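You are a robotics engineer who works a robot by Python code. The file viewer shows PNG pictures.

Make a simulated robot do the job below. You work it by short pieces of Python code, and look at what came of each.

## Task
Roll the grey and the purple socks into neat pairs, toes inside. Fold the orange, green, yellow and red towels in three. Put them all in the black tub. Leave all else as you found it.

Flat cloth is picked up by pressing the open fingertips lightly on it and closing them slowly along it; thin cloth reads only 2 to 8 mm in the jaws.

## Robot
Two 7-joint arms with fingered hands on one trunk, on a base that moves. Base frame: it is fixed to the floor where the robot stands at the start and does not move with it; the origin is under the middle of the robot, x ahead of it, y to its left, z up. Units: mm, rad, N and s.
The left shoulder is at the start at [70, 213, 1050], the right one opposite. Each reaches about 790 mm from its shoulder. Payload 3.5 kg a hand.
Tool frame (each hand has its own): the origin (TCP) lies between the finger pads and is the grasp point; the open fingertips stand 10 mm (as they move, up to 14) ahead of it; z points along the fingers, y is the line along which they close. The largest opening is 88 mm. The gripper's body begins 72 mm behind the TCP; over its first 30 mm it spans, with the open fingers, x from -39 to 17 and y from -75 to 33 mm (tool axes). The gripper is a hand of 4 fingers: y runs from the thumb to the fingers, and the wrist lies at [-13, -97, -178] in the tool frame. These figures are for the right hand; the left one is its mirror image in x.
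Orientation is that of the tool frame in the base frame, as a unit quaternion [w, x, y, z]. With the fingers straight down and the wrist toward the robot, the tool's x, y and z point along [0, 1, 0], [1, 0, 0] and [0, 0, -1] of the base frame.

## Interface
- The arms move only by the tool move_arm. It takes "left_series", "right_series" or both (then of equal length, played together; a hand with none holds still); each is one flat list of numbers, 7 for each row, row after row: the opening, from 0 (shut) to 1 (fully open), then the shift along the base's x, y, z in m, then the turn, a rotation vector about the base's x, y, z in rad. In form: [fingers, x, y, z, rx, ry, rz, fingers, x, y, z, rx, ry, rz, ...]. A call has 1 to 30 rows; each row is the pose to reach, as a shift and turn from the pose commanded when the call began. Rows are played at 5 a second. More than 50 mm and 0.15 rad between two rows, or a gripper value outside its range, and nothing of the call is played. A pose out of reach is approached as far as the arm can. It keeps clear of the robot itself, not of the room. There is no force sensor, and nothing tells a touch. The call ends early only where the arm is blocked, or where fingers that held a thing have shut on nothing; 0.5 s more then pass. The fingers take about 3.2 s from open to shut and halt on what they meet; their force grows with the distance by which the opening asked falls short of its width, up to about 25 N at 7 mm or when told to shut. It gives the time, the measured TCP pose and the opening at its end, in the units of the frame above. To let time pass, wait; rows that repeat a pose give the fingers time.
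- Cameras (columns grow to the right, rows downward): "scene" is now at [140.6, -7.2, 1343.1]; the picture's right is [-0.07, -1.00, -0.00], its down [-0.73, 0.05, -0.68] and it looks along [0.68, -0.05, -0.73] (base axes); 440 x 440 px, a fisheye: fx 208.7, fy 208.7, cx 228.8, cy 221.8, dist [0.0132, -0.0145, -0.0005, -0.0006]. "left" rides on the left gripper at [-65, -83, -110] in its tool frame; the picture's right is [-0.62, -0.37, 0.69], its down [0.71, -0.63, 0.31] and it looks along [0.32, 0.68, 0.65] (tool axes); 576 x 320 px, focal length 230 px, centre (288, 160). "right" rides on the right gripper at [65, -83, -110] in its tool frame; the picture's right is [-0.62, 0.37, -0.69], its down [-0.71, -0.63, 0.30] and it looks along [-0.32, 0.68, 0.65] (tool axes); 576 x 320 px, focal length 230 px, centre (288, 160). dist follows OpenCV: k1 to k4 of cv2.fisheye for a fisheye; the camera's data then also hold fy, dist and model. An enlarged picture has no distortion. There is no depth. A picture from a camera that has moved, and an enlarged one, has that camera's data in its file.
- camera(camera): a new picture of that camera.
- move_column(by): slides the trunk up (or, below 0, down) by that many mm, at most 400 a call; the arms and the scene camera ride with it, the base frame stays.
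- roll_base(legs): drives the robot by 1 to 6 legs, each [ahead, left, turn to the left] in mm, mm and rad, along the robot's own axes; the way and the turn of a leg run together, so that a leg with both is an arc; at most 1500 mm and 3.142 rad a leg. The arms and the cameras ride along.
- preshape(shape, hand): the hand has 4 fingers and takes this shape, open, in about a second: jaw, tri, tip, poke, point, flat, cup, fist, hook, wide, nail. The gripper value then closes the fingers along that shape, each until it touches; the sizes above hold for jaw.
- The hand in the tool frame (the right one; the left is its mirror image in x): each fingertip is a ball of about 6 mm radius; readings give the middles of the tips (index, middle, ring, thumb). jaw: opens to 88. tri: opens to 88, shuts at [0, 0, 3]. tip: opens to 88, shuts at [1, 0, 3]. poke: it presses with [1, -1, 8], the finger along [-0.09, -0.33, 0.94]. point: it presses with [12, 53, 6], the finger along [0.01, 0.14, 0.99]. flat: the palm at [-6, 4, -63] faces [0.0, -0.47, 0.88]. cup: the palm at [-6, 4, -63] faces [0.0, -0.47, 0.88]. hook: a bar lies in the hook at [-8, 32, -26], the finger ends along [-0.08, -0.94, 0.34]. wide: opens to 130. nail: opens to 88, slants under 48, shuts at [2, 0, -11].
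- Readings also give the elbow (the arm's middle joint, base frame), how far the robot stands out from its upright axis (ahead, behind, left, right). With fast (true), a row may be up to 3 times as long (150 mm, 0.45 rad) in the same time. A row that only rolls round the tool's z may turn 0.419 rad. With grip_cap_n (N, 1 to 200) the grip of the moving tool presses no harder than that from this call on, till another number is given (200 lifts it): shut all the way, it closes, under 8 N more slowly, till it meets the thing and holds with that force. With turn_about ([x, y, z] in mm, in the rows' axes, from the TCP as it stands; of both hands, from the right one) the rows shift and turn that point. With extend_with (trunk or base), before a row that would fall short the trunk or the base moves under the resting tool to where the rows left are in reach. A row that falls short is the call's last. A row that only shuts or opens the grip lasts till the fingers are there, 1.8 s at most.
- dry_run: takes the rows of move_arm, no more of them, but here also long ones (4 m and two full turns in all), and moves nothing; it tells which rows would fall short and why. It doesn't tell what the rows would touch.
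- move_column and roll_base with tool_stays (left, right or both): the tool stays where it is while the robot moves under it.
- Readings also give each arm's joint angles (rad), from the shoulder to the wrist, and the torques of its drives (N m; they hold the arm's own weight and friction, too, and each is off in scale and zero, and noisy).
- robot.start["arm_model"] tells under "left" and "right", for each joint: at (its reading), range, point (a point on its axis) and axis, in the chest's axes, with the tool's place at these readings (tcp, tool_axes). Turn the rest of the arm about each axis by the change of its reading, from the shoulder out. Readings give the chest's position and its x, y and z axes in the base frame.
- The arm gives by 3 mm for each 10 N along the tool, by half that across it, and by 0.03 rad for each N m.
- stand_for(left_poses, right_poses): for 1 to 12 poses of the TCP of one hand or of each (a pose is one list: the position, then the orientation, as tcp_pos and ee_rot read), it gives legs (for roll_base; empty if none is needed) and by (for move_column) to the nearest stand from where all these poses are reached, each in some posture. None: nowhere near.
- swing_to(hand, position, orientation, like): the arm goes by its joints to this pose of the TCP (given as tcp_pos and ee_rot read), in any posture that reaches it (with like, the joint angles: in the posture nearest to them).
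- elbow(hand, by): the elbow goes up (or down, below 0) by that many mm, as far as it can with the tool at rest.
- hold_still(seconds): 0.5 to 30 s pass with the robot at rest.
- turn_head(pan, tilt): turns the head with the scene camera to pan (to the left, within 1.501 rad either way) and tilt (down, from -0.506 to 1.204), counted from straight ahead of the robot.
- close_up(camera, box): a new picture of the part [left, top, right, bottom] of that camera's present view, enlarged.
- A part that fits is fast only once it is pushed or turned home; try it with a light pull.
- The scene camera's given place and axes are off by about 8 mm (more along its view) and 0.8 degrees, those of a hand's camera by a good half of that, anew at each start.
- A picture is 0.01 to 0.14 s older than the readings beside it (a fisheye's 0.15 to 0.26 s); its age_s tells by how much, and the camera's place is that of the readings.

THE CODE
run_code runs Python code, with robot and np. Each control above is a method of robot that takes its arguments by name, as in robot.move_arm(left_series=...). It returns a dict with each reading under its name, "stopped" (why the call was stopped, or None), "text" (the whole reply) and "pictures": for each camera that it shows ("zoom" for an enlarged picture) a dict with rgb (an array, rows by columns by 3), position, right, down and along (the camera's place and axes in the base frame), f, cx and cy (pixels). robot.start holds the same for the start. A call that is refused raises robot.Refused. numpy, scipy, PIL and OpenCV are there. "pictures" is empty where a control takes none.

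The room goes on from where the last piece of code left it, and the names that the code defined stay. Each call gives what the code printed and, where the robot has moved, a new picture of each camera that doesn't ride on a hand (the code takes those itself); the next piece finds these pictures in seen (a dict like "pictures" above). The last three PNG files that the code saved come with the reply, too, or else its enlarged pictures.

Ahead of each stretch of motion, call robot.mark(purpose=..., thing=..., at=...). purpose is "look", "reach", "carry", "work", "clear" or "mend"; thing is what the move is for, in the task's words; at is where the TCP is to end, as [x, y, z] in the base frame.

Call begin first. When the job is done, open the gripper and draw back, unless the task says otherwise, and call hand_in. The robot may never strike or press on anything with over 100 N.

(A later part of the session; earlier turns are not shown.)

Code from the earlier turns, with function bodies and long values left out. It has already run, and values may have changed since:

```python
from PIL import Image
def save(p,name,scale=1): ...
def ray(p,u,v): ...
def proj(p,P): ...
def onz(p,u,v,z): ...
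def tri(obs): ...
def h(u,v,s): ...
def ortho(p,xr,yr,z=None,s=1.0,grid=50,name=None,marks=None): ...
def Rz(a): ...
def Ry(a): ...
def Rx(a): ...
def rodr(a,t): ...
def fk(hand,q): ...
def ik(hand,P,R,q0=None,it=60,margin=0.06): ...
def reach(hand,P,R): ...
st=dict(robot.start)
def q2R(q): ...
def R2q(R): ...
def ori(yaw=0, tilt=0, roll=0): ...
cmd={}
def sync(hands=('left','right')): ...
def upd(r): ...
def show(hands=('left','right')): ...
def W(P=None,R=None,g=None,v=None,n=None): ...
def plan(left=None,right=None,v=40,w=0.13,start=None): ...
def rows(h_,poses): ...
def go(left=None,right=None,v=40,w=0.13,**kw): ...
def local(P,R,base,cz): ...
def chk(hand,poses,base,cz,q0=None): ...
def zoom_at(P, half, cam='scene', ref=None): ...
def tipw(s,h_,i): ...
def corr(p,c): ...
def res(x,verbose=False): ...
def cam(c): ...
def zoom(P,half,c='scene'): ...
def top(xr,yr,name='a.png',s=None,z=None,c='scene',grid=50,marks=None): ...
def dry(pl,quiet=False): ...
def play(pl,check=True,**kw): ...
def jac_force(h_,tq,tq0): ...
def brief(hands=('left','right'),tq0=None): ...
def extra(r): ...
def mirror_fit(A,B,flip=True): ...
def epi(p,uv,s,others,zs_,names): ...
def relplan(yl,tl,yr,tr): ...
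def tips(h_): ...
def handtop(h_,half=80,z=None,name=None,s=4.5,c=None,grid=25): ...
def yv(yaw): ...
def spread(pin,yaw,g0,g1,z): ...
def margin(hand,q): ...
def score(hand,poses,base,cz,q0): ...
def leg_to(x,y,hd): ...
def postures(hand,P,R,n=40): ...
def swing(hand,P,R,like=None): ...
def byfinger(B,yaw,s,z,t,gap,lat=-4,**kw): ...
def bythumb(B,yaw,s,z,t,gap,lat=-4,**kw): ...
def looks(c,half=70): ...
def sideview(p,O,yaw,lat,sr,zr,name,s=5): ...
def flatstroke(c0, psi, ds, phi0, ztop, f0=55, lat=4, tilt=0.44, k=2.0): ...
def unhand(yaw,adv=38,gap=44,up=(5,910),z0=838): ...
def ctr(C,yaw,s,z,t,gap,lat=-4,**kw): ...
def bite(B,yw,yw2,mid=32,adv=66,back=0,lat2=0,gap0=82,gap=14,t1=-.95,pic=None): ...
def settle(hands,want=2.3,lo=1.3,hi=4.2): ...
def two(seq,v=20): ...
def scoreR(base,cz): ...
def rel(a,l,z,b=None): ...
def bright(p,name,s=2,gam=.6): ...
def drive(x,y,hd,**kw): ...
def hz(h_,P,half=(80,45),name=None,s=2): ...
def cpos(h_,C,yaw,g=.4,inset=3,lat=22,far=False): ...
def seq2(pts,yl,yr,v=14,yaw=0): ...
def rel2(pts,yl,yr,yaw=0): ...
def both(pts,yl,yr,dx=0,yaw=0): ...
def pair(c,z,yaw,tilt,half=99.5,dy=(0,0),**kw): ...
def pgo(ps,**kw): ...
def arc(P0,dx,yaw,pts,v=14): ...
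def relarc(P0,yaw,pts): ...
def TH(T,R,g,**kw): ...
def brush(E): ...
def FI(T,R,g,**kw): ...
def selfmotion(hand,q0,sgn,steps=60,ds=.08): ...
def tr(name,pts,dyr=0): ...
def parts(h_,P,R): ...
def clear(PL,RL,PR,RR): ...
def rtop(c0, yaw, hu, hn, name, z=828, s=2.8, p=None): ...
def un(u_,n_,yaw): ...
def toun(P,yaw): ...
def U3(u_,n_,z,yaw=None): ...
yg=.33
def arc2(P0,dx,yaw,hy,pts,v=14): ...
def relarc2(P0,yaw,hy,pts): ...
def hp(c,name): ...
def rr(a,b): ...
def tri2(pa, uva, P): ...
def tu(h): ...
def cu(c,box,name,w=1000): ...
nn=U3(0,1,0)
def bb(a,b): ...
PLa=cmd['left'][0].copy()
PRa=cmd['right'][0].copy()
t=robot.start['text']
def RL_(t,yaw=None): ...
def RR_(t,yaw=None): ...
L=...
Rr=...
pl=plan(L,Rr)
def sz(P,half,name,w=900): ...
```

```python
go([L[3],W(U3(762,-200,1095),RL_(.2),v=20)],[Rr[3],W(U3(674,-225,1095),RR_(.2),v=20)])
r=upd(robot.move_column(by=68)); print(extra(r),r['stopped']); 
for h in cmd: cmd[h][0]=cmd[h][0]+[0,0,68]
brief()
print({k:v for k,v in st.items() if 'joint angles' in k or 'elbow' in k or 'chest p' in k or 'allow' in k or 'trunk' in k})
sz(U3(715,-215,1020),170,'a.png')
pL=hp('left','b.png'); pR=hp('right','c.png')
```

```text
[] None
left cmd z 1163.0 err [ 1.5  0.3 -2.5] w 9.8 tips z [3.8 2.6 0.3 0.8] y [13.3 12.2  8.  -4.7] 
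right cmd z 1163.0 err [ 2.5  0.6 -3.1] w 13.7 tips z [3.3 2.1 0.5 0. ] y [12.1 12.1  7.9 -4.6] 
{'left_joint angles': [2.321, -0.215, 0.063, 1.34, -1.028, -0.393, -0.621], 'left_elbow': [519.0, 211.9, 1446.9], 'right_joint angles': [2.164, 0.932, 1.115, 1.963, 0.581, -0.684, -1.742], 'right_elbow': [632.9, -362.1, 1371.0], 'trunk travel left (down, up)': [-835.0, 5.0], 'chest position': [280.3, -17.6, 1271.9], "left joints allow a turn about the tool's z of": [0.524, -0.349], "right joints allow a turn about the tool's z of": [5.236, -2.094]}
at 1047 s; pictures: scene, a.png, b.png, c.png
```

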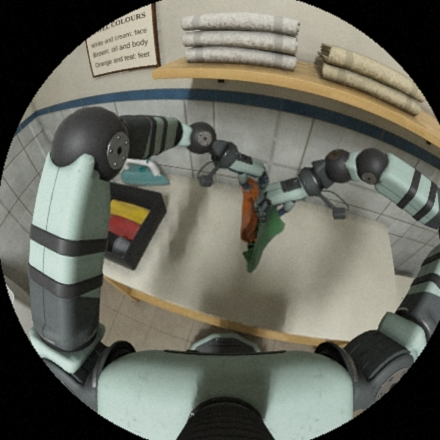

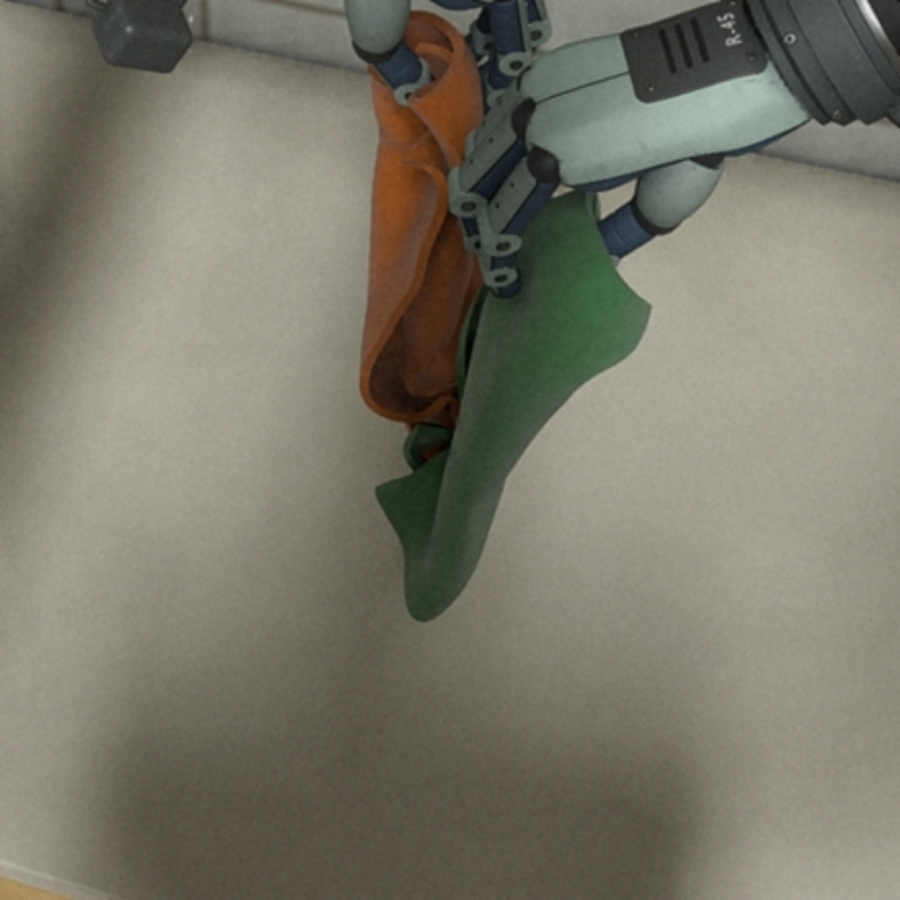

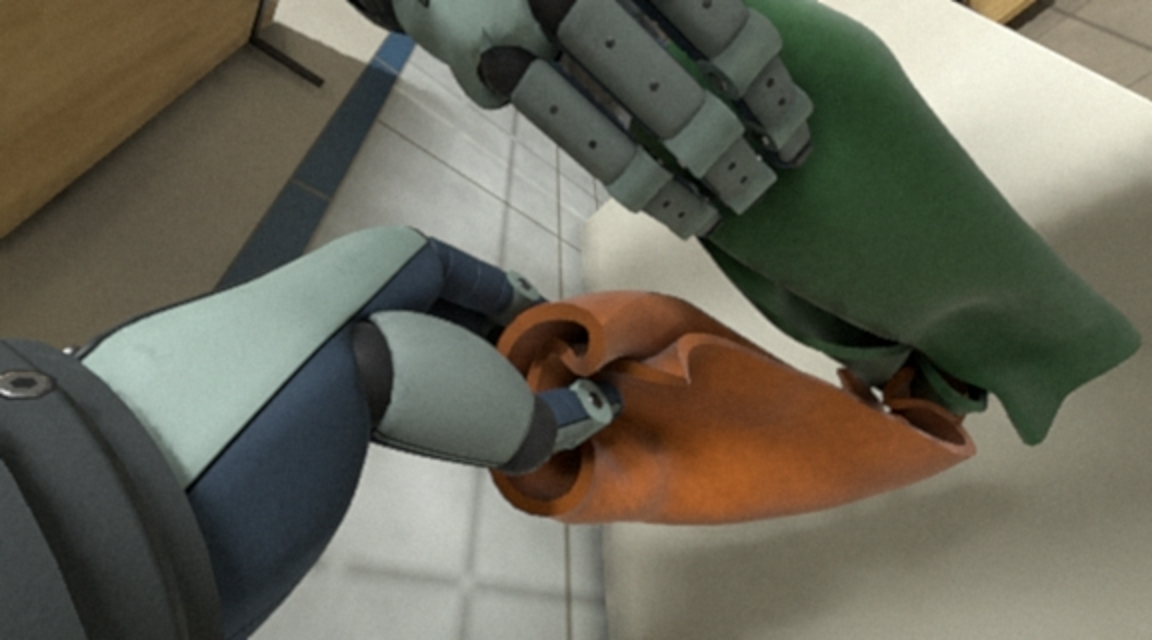

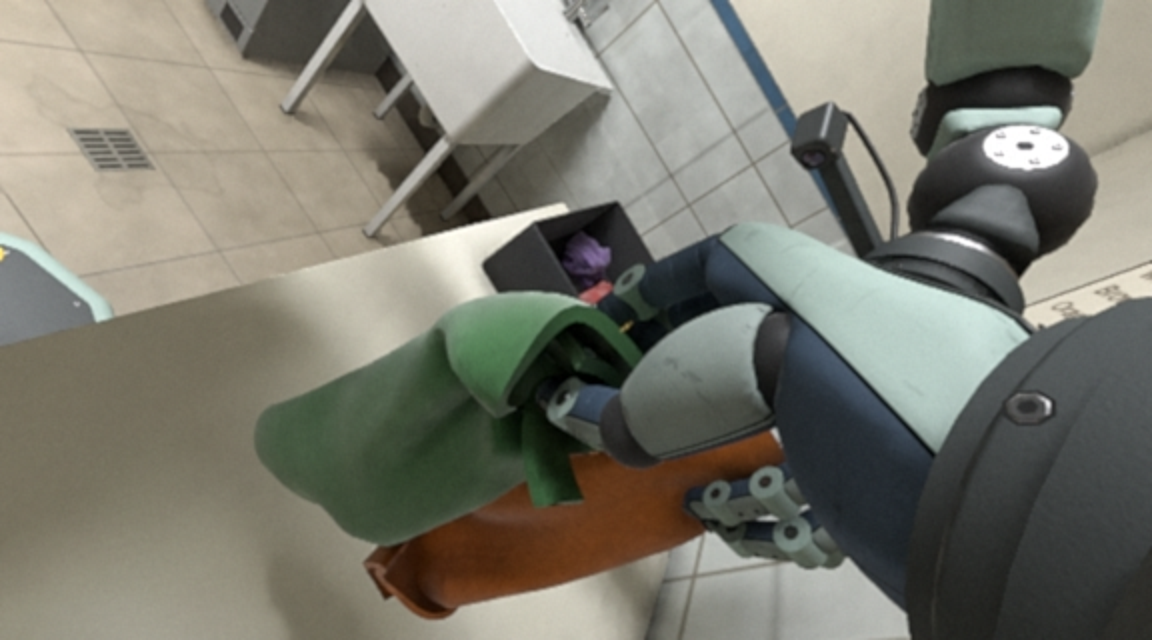

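```python
pS=sz(U3(700,-215,960),80,'a.png')
cu('left',[400,130,576,260],'b.png',1000)
cu('right',[110,180,290,320],'c.png',1000)
```

```text
at 1047 s; pictures: a.png, b.png, c.png
```

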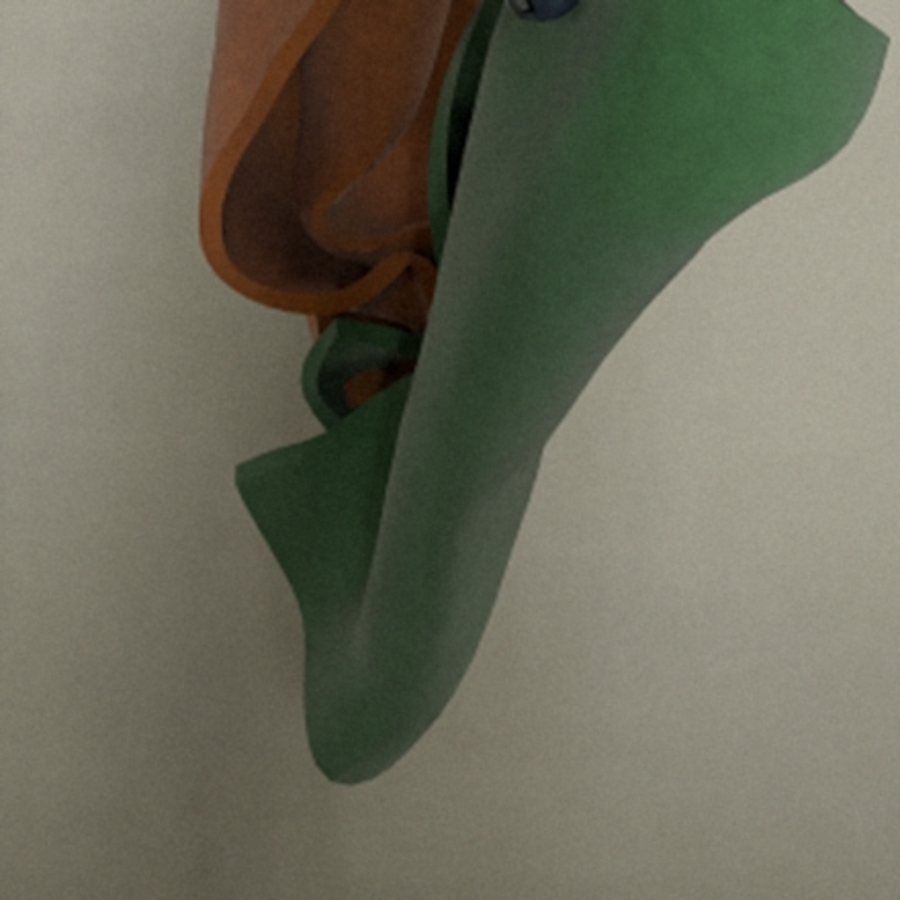

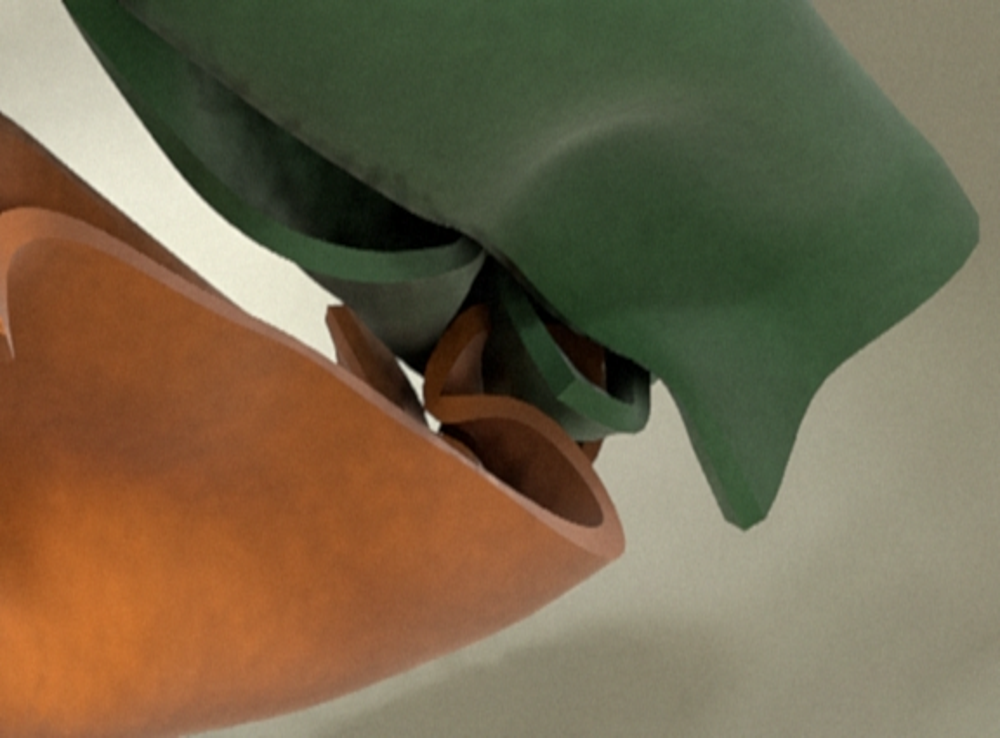

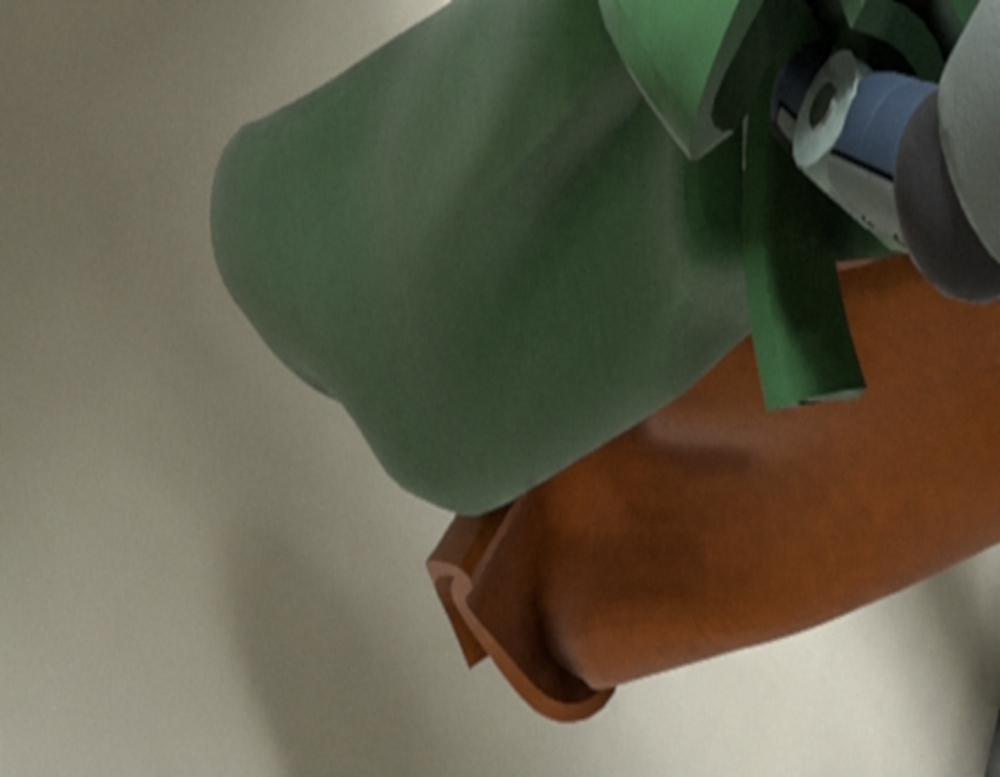

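```python
pL=cam('left'); pR=cam('right')
k=np.asarray(pS['rgb']).shape[0]/900
def Lb(a,b): return (400+a/1000*176,130+b/738*130)
def Rb(a,b): return (110+a/1000*180,180+b/777*140)
def show3(nm,obs):
    X,e=tri(obs); print(nm,np.round(np.r_[toun(X,yg),X[2]],1),e)
show3('green packet corner',[(pS,238*k,475*k),(pL,*Lb(745,528))])
show3('green fold bottom',[(pS,340*k,780*k),(pL,*Lb(978,230)),(pR,*Rb(215,200))])
show3('green knot tip',[(pS,338*k,322*k),(pL,*Lb(562,398))])
show3('orange arch',[(pS,412*k,258*k),(pL,*Lb(432,405))])
show3('orange tip',[(pL,*Lb(335,308)),(pR,*Rb(432,565))])
```

```text
green packet corner [ 679.6 -174.8  980.9] [1.6, 1.6]
green fold bottom [ 630.4 -192.   965.3] [9.0, 4.8, 13.2]
green knot tip [ 685.2 -187.8 1028.9] [5.6, 5.6]
orange arch [ 697.3 -200.5 1028.6] [9.1, 9.1]
orange tip [ 701.4 -230.9 1000.2] [12.3, 12.3]
at 1047 s; pictures: none, as the robot has not moved
```

```python
bx,by_,bh=st['robot x, y, heading']
def fromtub(P): # pose given for the tub stance -> where it is now
    return np.r_[(Rz(bh)@np.array([P[0]-262,P[1]-617,0]))[:2]+[bx,by_],P[2]]
base=(262,617,0)
pathL=[([822,y_,z_],ori(-np.pi/2,t_)) for y_,z_,t_ in [(640,1210,.3),(760,1200,.3),(760,1080,.1),(660,980,0),(530,870,-.1)]]
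pathR=[([735,y_,z_],ori(np.pi/2,t_)) for y_,z_,t_ in [(630,1185,.3),(750,1175,.3),(750,1050,.2),(660,960,.1),(545,860,0)]]
print(chk('left',pathL,base,1272),chk('right',pathR,base,1272))
L=[W(fromtub([815,660,1208]),RL_(.3,bh),v=25)]; Rr=[W(fromtub([728,648,1183]),RR_(.3,bh),v=25)]
pl=plan(L,Rr); print(min(clear(a[0],a[1],b[0],b[1]) for a,b in zip(pl['left'],pl['right']))); 
if dry(pl):
    play(pl); brief()
    print({k:v for k,v in st.items() if 'joint angles' in k or 'elbow' in k or 'chest p' in k or 'allow' in k or 'trunk' in k})
    pS=sz(fromtub([770,655,1030]),130,'a.png')
    pL=hp('left','b.png'); pR=hp('right','c.png')
```

```text
[0.001, 0.001, 0.0, 0.001, 0.002] [0.0, 0.0, 0.001, 0.001, 0.0]
(36, 5, 5)
DRY: every row is in reach
left cmd z 1208.0 err [ 1.2  0.4 -0.9] w 9.8 tips z [3.8 2.6 0.3 0.8] y [13.3 12.2  8.  -4.7] 
right cmd z 1183.0 err [ 1.7  1.6 -2.2] w 13.7 tips z [3.3 2.1 0.5 0. ] y [12.1 12.1  7.9 -4.6] 
{'left_joint angles': [2.206, 0.129, 0.065, 1.089, -1.239, -0.691, -0.592], 'left_elbow': [511.1, 316.0, 1422.0], 'right_joint angles': [2.023, 0.572, 1.234, 1.751, 0.377, -0.546, -1.506], 'right_elbow': [675.0, -261.0, 1378.1], 'trunk travel left (down, up)': [-835.0, 5.0], 'chest position': [280.1, -16.2, 1271.7], "left joints allow a turn about the tool's z of": [0.349, -1.745], "right joints allow a turn about the tool's z of": [2.793, -2.269]}
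at 1050 s; pictures: scene, a.png, b.png, c.png
```

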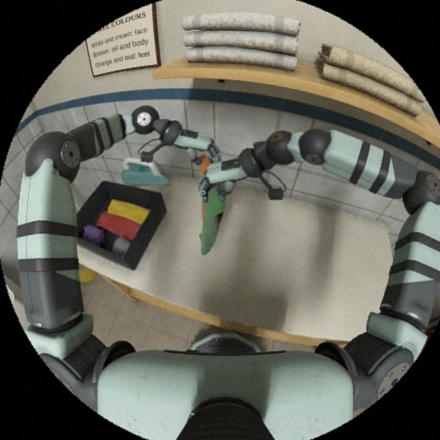

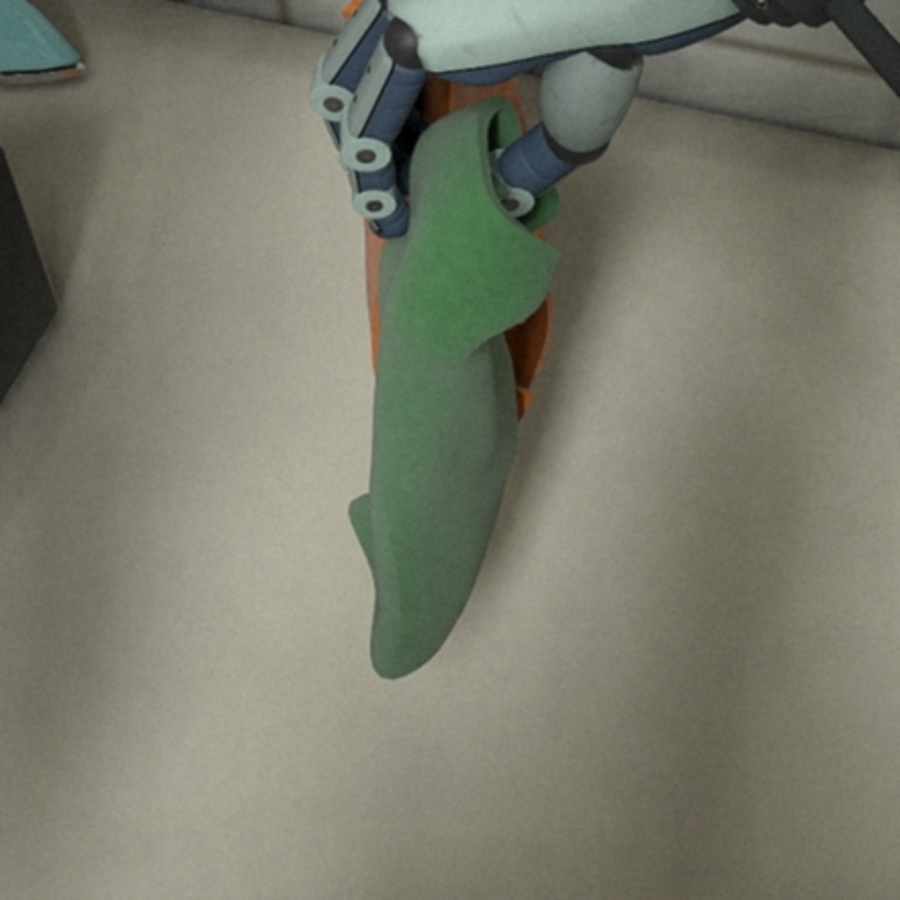

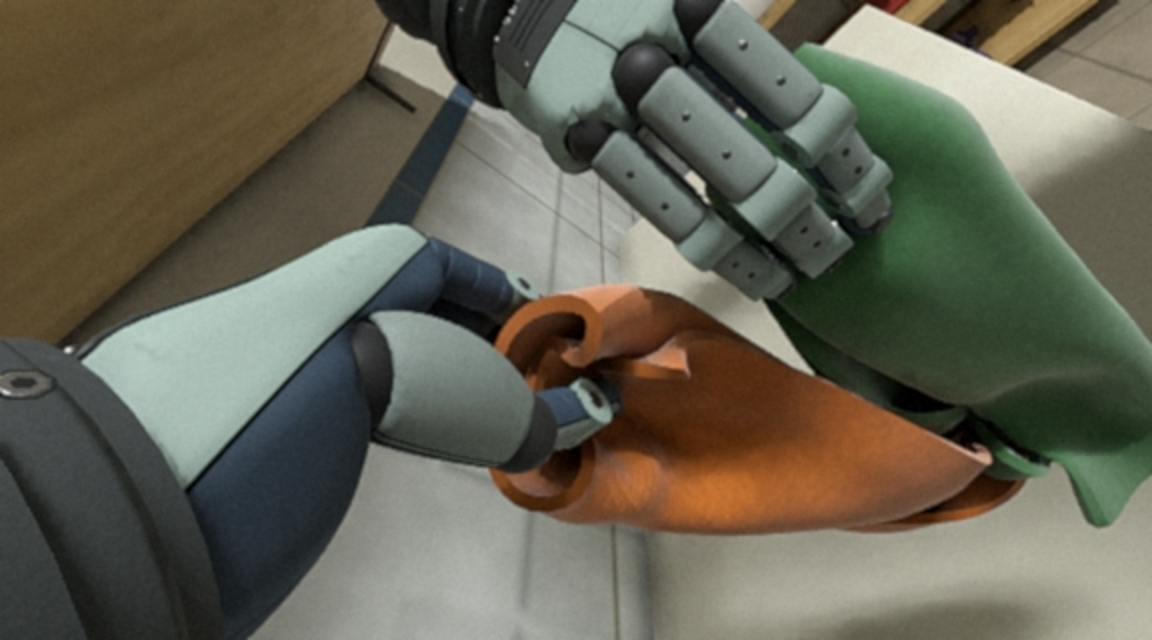

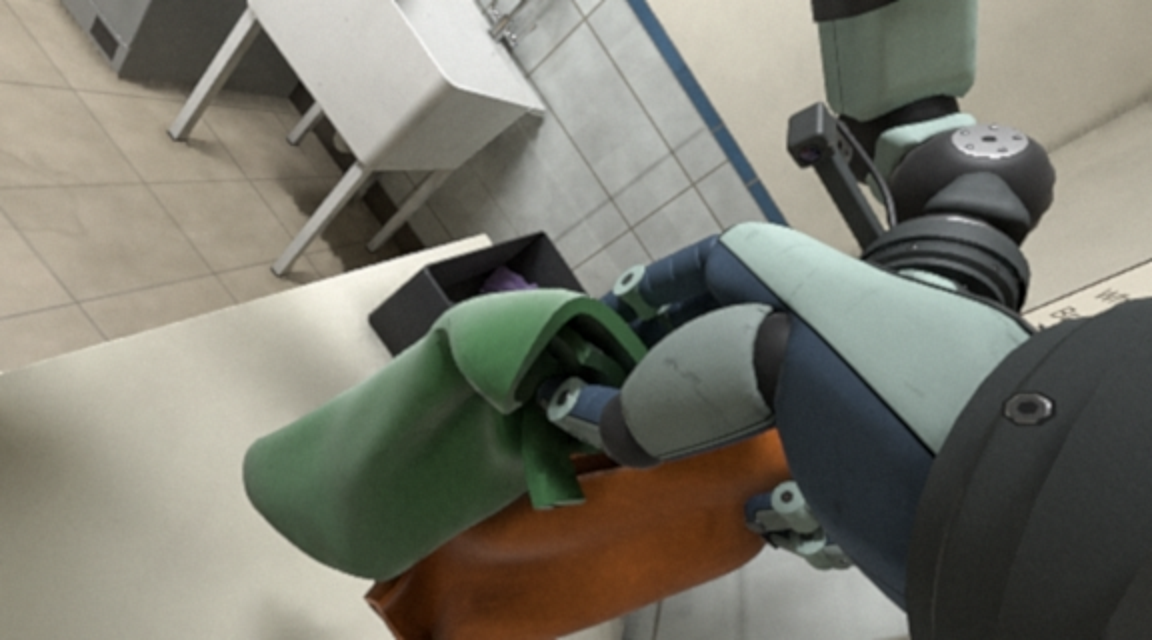

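```python
drive(262,617,0); brief()
print({h:(np.round(cmd[h][0],1)) for h in cmd})
pS=sz([740,620,860],230,'a.png')
pL=hp('left','b.png'); pR=hp('right','c.png')
```

```text
base [260.4, 628.6, -0.001]
left cmd z 1206.7 err [0. 0. 0.] w 9.8 tips z [3.8 2.6 0.3 1.1] y [13.3 12.2  8.  -4.6] 
right cmd z 1181.0 err [0. 0. 0.] w 13.7 tips z [ 3.3  2.1  0.5 -0.4] y [12.1 12.1  7.9 -4.8] 
{'left': array([ 813.6,  667.7, 1206.7]), 'right': array([ 727.7,  656.1, 1181. ])}
at 1056 s; pictures: scene, a.png, b.png, c.png
```

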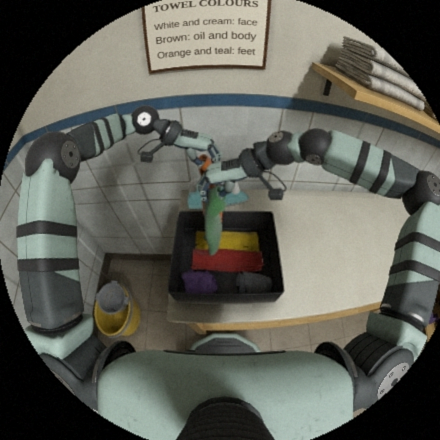

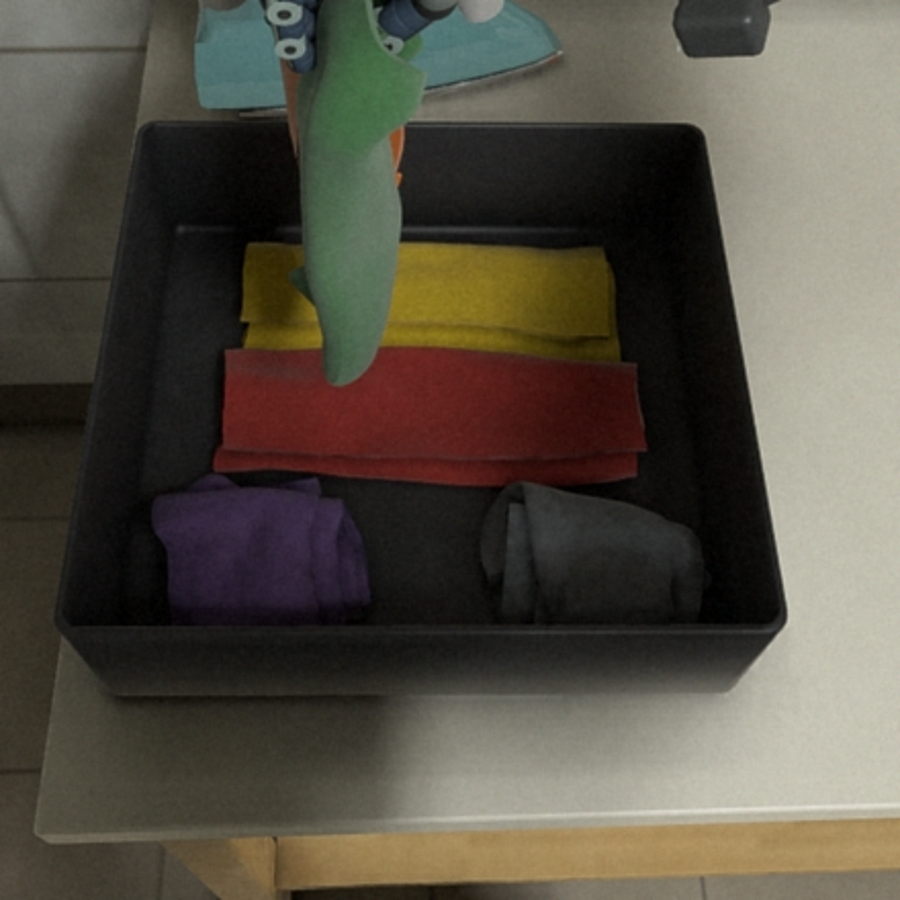

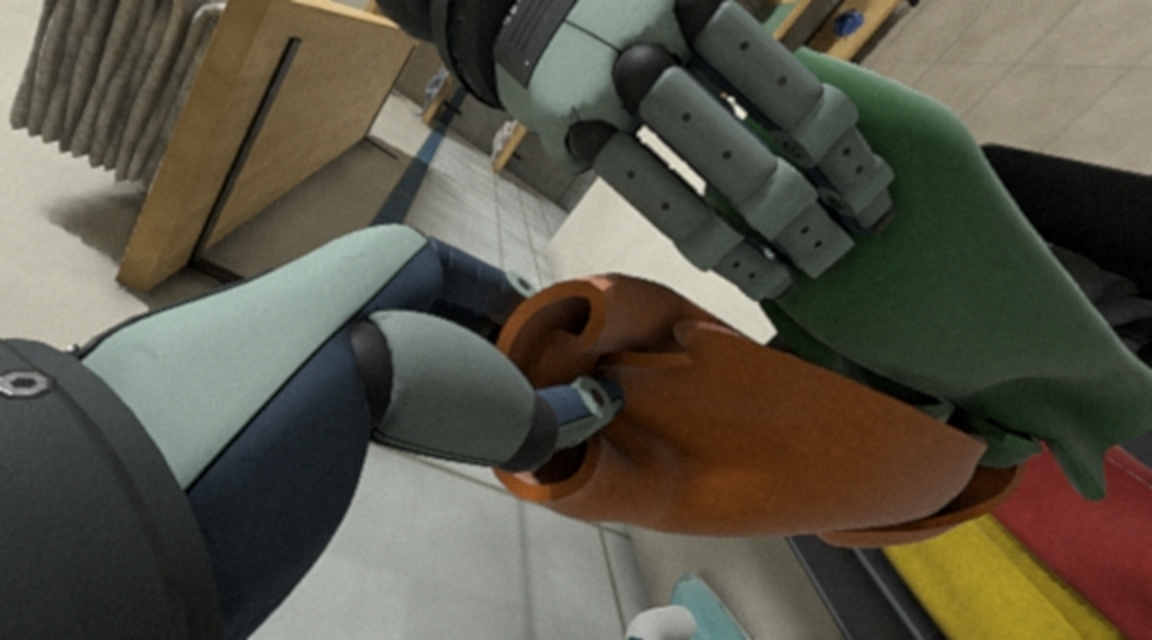

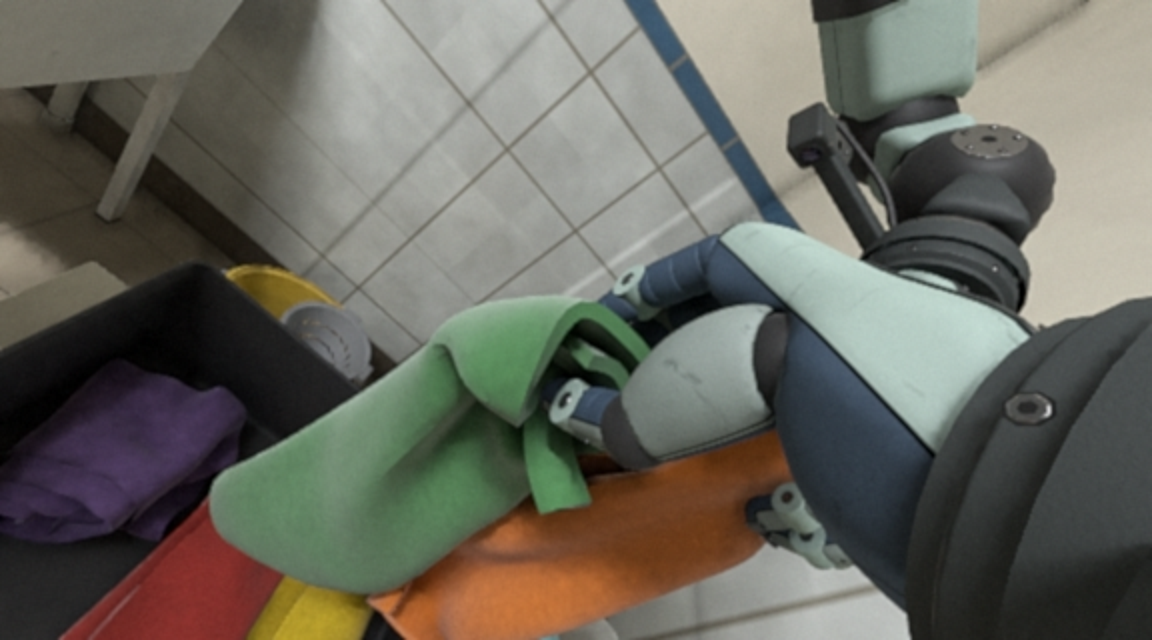

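```python
k=np.asarray(pS['rgb']).shape[0]/900
for nm,a,b,z in [('far left',140,124,933),('far right',704,126,933),('near right',785,628,933),('near left',57,626,933),
  ('yel',246,243,836),('yel',605,249,836),('red far L',226,350,838),('red far R',636,364,838),('red near L',214,470,830),('red near R',636,478,830),('purple',215,476,850),('grey',525,483,860)]:
    print(nm,np.round(onz(pS,a*k,b*k,z),0))
def show4(nm,obs):
    X,e=tri(obs); print(nm,X,e)
show4('green packet corner',[(pS,291*k,275*k),(pL,1097/2,498/2)])
show4('green fold bottom',[(pS,338*k,384*k),(pR,212/2,505/2)])
show4('orange tip',[(pS,402*k,178*k),(pR,370/2,600/2)])
print(pS['position'])
```

```text
far left [888. 801. 933.]
far right [889. 440. 933.]
near right [573. 441. 933.]
near left [574. 798. 933.]
yel [861. 742. 836.]
yel [857. 494. 836.]
red far L [777. 747. 838.]
red far R [768. 482. 838.]
red near L [698. 748. 830.]
red near R [693. 488. 830.]
purple [686. 744. 850.]
grey [678. 559. 860.]
green packet corner [735.4 688.4 999.5] [1.3, 1.3]
green fold bottom [690.2 665.7 965.3] [1.6, 1.6]
orange tip [ 755.4  630.9 1056.7] [0.6, 0.6]
[ 397.05857478  622.7782392  1548.86082079]
at 1056 s; pictures: none, as the robot has not moved
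```

```python
pS2=sz([780,650,1050],90,'a.png')
cu('left',[380,160,576,310],'b.png',1000)
cu('right',[150,220,330,320],'c.png',1000)
for a,b in [(1020,490),(822,540),(985,450)]:
    o,d=ray(pL,a/2,b/2); print([np.round(o+d*(z-o[2])/d[2]) for z in (1080,1040,1000)])
for a,b in [(370,600),(410,640)]:
    o,d=ray(pR,a/2,b/2); print([np.round(o+d*(z-o[2])/d[2]) for z in (1080,1040,1000)])
```

```text
[array([ 753.,  701., 1080.]), array([ 753.,  686., 1040.]), array([ 753.,  671., 1000.])]
[array([ 819.,  679., 1080.]), array([ 832.,  659., 1040.]), array([ 845.,  640., 1000.])]
[array([ 751.,  686., 1080.]), array([ 750.,  668., 1040.]), array([ 750.,  649., 1000.])]
[array([ 744.,  620., 1080.]), array([ 762.,  638., 1040.]), array([ 780.,  656., 1000.])]
[array([ 767.,  617., 1080.]), array([ 789.,  633., 1040.]), array([ 812.,  650., 1000.])]
at 1056 s; pictures: a.png, b.png, c.png
```

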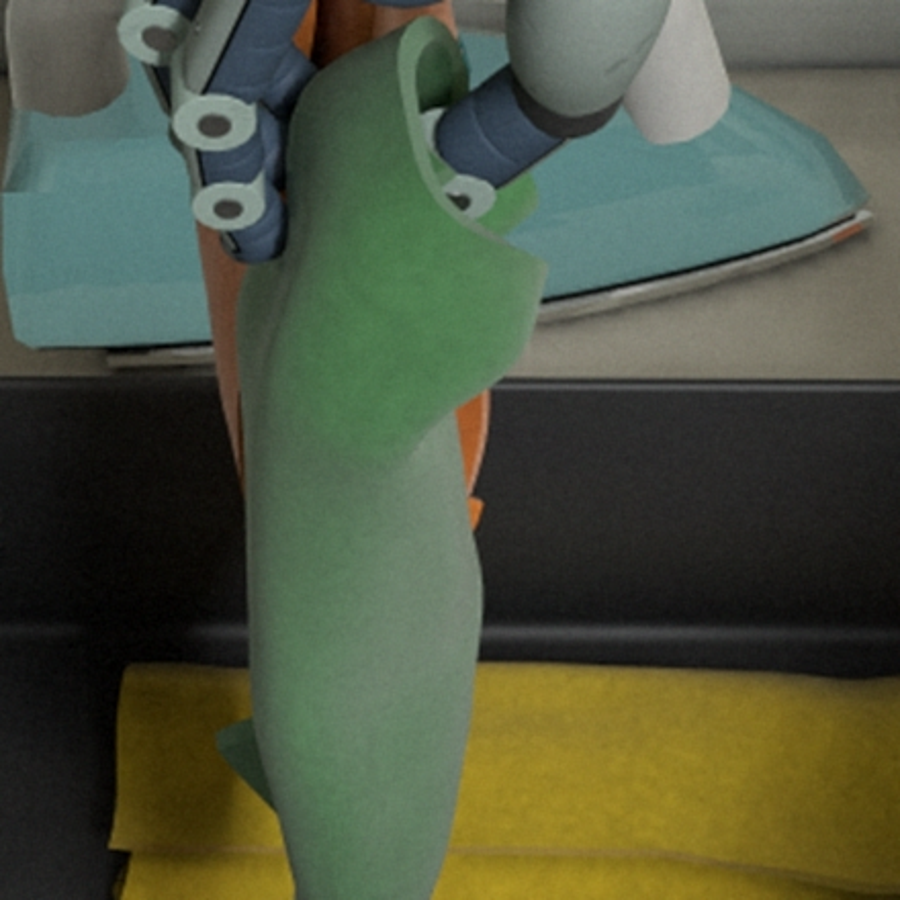

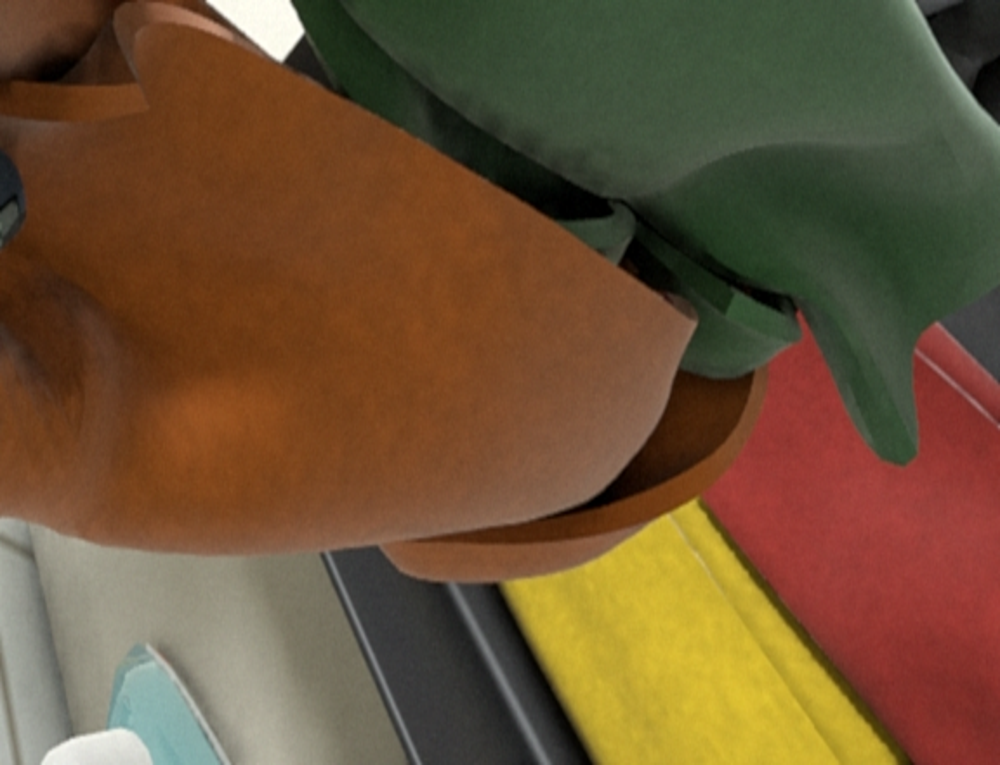

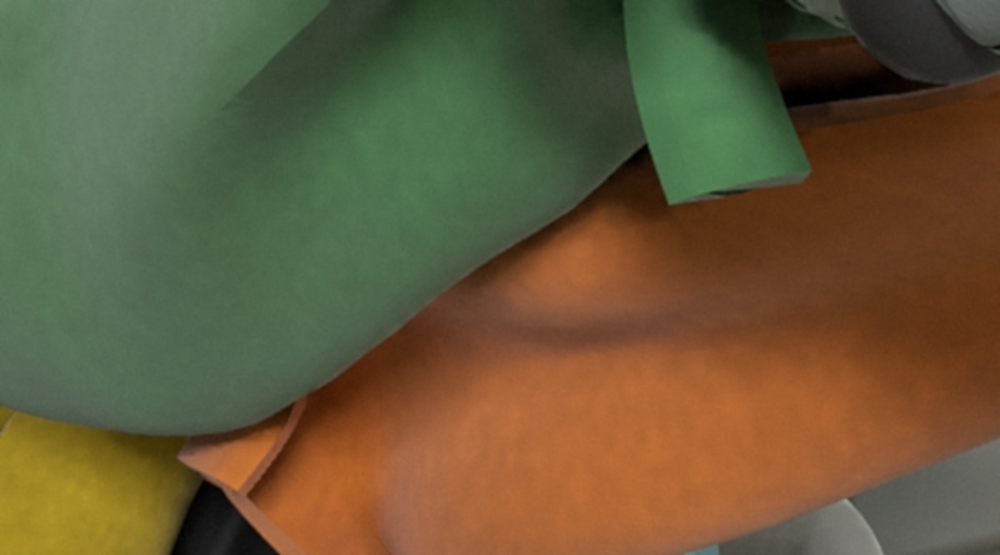

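```python
robot.mark(purpose="carry",thing="orange and green towels",at=[740.,559.,860.])
def wl(x,y,z,t,**k): return W([x,y,z],RL_(t,0),**k)
def wr(x,y,z,t,**k): return W([x,y,z],RR_(t,0),**k)
L=[wl(826,738,1135,.25,v=25),wl(828,750,1075,.2,v=15),wl(828,727,1055,.12,v=12),wl(828,682,1022,.05,v=14),wl(828,632,980,-.03,v=14),wl(828,583,929,-.1,v=14),wl(828,550,888,-.15,v=12),wl(828,536,866,-.15,v=10)]
Rr=[wr(738,733,1112,.3,v=25),wr(740,747,1056,.3,v=15),wr(740,730,1042,.3,v=12),wr(740,692,1013,.27,v=14),wr(740,647,973,.22,v=14),wr(740,602,923,.15,v=14),wr(740,572,883,.06,v=12),wr(740,559,862,0,v=10)]
pl=plan(L,Rr); print(min(clear(a[0],a[1],b[0],b[1]) for a,b in zip(pl['left'],pl['right']))); 
if dry(pl):
    go(L[:4],Rr[:4]); brief()
    print({k:v for k,v in st.items() if 'joint angles' in k or 'elbow' in k or 'chest p' in k or 'allow' in k or 'trunk' in k})
    pS=sz([770,700,900],140,'a.png')
    pL=hp('left','b.png'); pR=hp('right','c.png')
```

```text
(13, 3, 3)
DRY: left hand would fall short: row 29, 30 (row 29: the arm is stretched; short by 4.0 mm and 0.0 rad; the last pose is in reach with the trunk moved by -250.0 mm; with extend_with the robot looks for a place from which the rows are in reach)
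at 1056 s; pictures: scene
```

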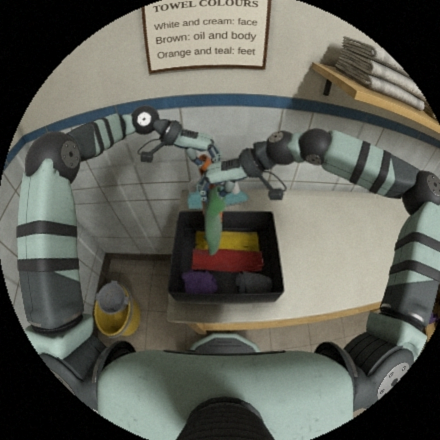

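```python
for h in cmd: cmd[h][0]=cmd[h][0]+[0,0,1.5]
r=upd(robot.move_column(by=-55)); print(extra(r),r['stopped'])
for h in cmd: cmd[h][0]=np.array(st[h+'_tcp_pos'],float); cmd[h][1]=q2R(st[h+'_ee_rot'])
L=[wl(826,735,1115,.25,v=25),wl(828,750,1075,.2,v=15),wl(828,727,1055,.14,v=12),wl(828,682,1022,.08,v=14),wl(828,632,980,.03,v=14),wl(828,583,929,-.02,v=14),wl(828,550,888,-.06,v=12),wl(828,537,866,-.06,v=10)]
Rr=[wr(738,730,1092,.3,v=25),wr(740,747,1056,.3,v=15),wr(740,730,1042,.3,v=12),wr(740,692,1013,.27,v=14),wr(740,647,973,.22,v=14),wr(740,602,923,.15,v=14),wr(740,572,883,.06,v=12),wr(740,559,862,0,v=10)]
pl=plan(L,Rr); print(min(clear(a[0],a[1],b[0],b[1]) for a,b in zip(pl['left'],pl['right']))); 
if dry(pl):
    go(L[:4],Rr[:4]); brief()
    print({k:v for k,v in st.items() if 'joint angles' in k or 'elbow' in k or 'chest p' in k or 'allow' in k or 'trunk' in k})
    pS=sz([770,700,900],140,'a.png')
    pL=hp('left','b.png'); pR=hp('right','c.png')
```

```text
[] None
(15, 3, 3)
DRY: every row is in reach
left cmd z 1022.0 err [ 0.6 -0.8 -1.4] w 9.6 tips z [3.8 3.1 0.3 1.2] y [13.9 11.2  8.  -4.6] 
right cmd z 1013.0 err [ 0.4  0.1 -0.6] w 13.2 tips z [ 3.3  2.7  0.5 -0.4] y [12.1 11.8  7.9 -4.8] 
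{'left_joint angles': [2.028, 0.003, -0.065, 1.075, -1.058, -0.627, -0.808], 'left_elbow': [607.8, 840.9, 1321.0], 'right_joint angles': [1.817, 0.405, 1.117, 1.635, 0.257, -0.4, -1.625], 'right_elbow': [606.9, 320.0, 1273.0], 'trunk travel left (down, up)': [-780.0, 60.0], 'chest position': [265.7, 624.0, 1217.0], "left joints allow a turn about the tool's z of": [0.349, -1.222], "right joints allow a turn about the tool's z of": [2.618, -1.92]}
at 1061 s; pictures: scene, a.png, b.png, c.png
```

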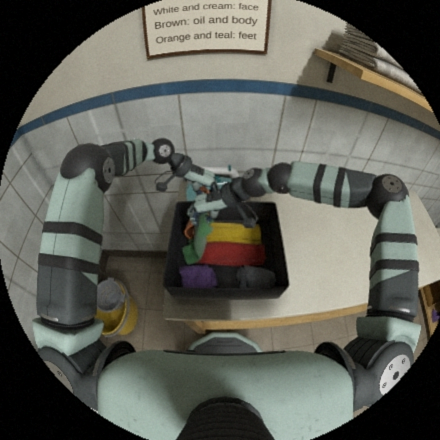

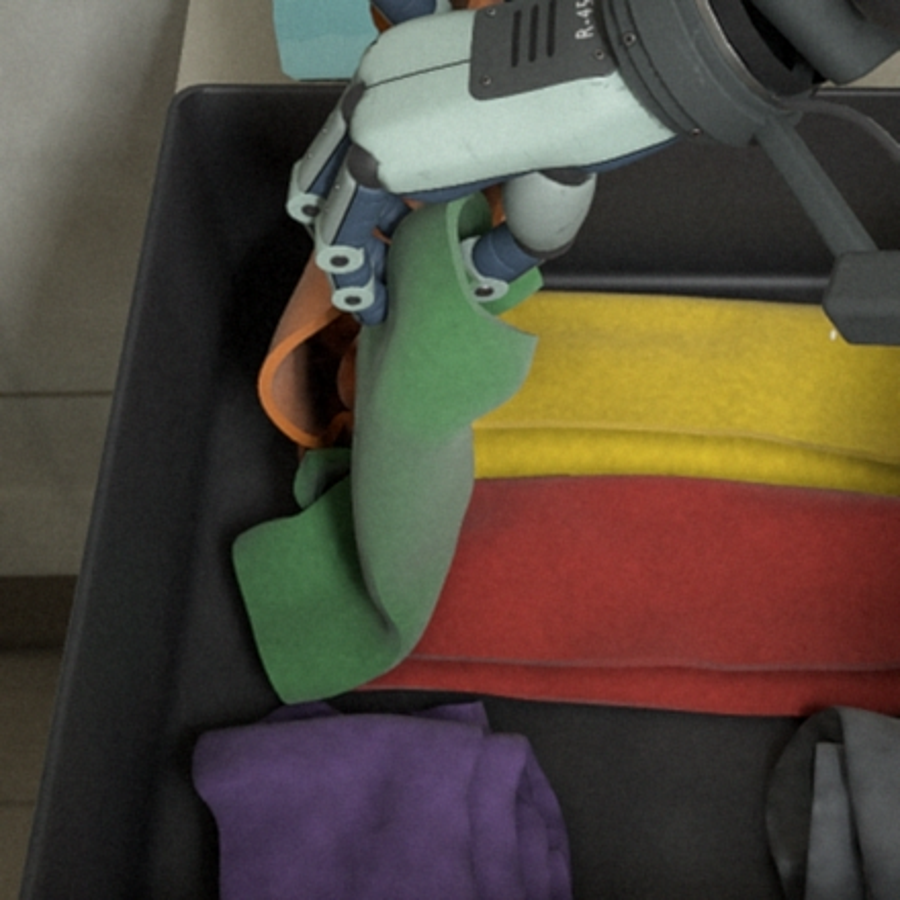

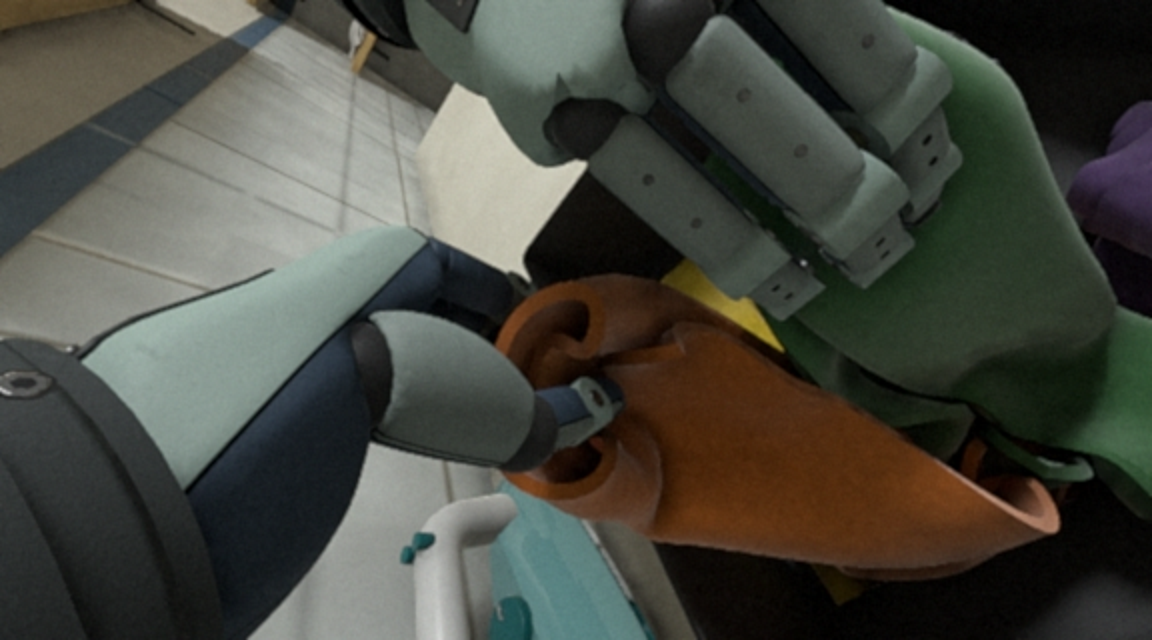

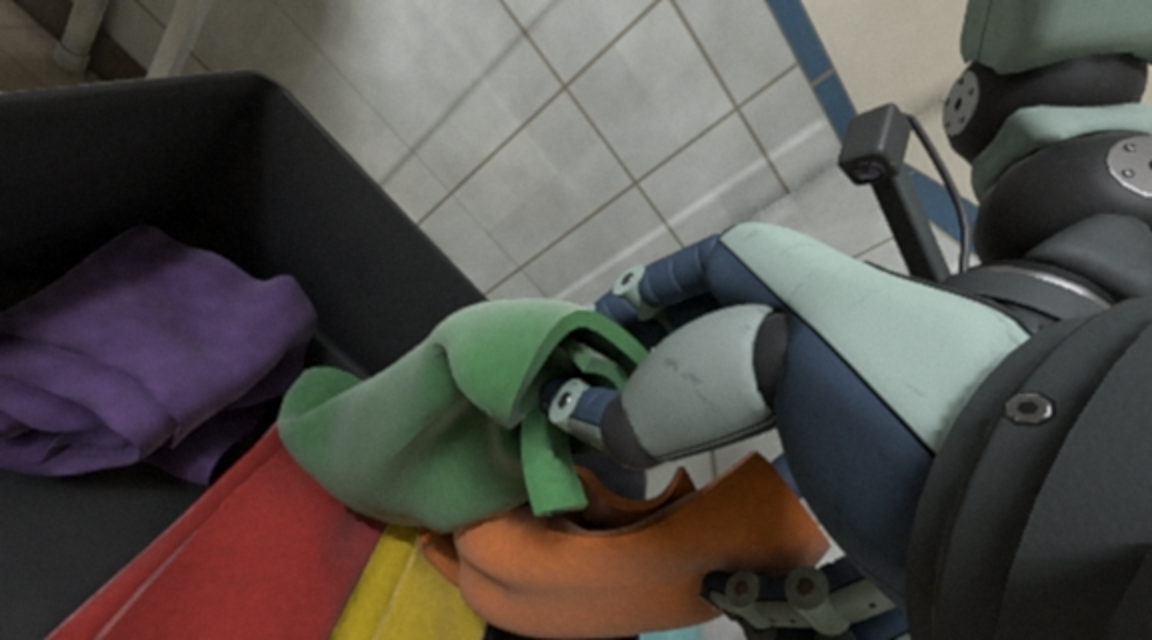

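```python
cu('right',[170,220,320,320],'c.png',1000)
cu('left',[380,170,576,320],'b.png',1000)
for a,b in [(420,540),(460,585),(470,615)]:
    o,d=ray(pR,a/2,b/2); print([np.round(o+d*(z-o[2])/d[2]) for z in (880,860,840)])
```

```text
[array([781., 701., 880.]), array([791., 712., 860.]), array([801., 724., 840.])]
[array([813., 695., 880.]), array([826., 706., 860.]), array([839., 717., 840.])]
[array([825., 686., 880.]), array([839., 696., 860.]), array([853., 706., 840.])]
at 1061 s; pictures: c.png, b.png
```

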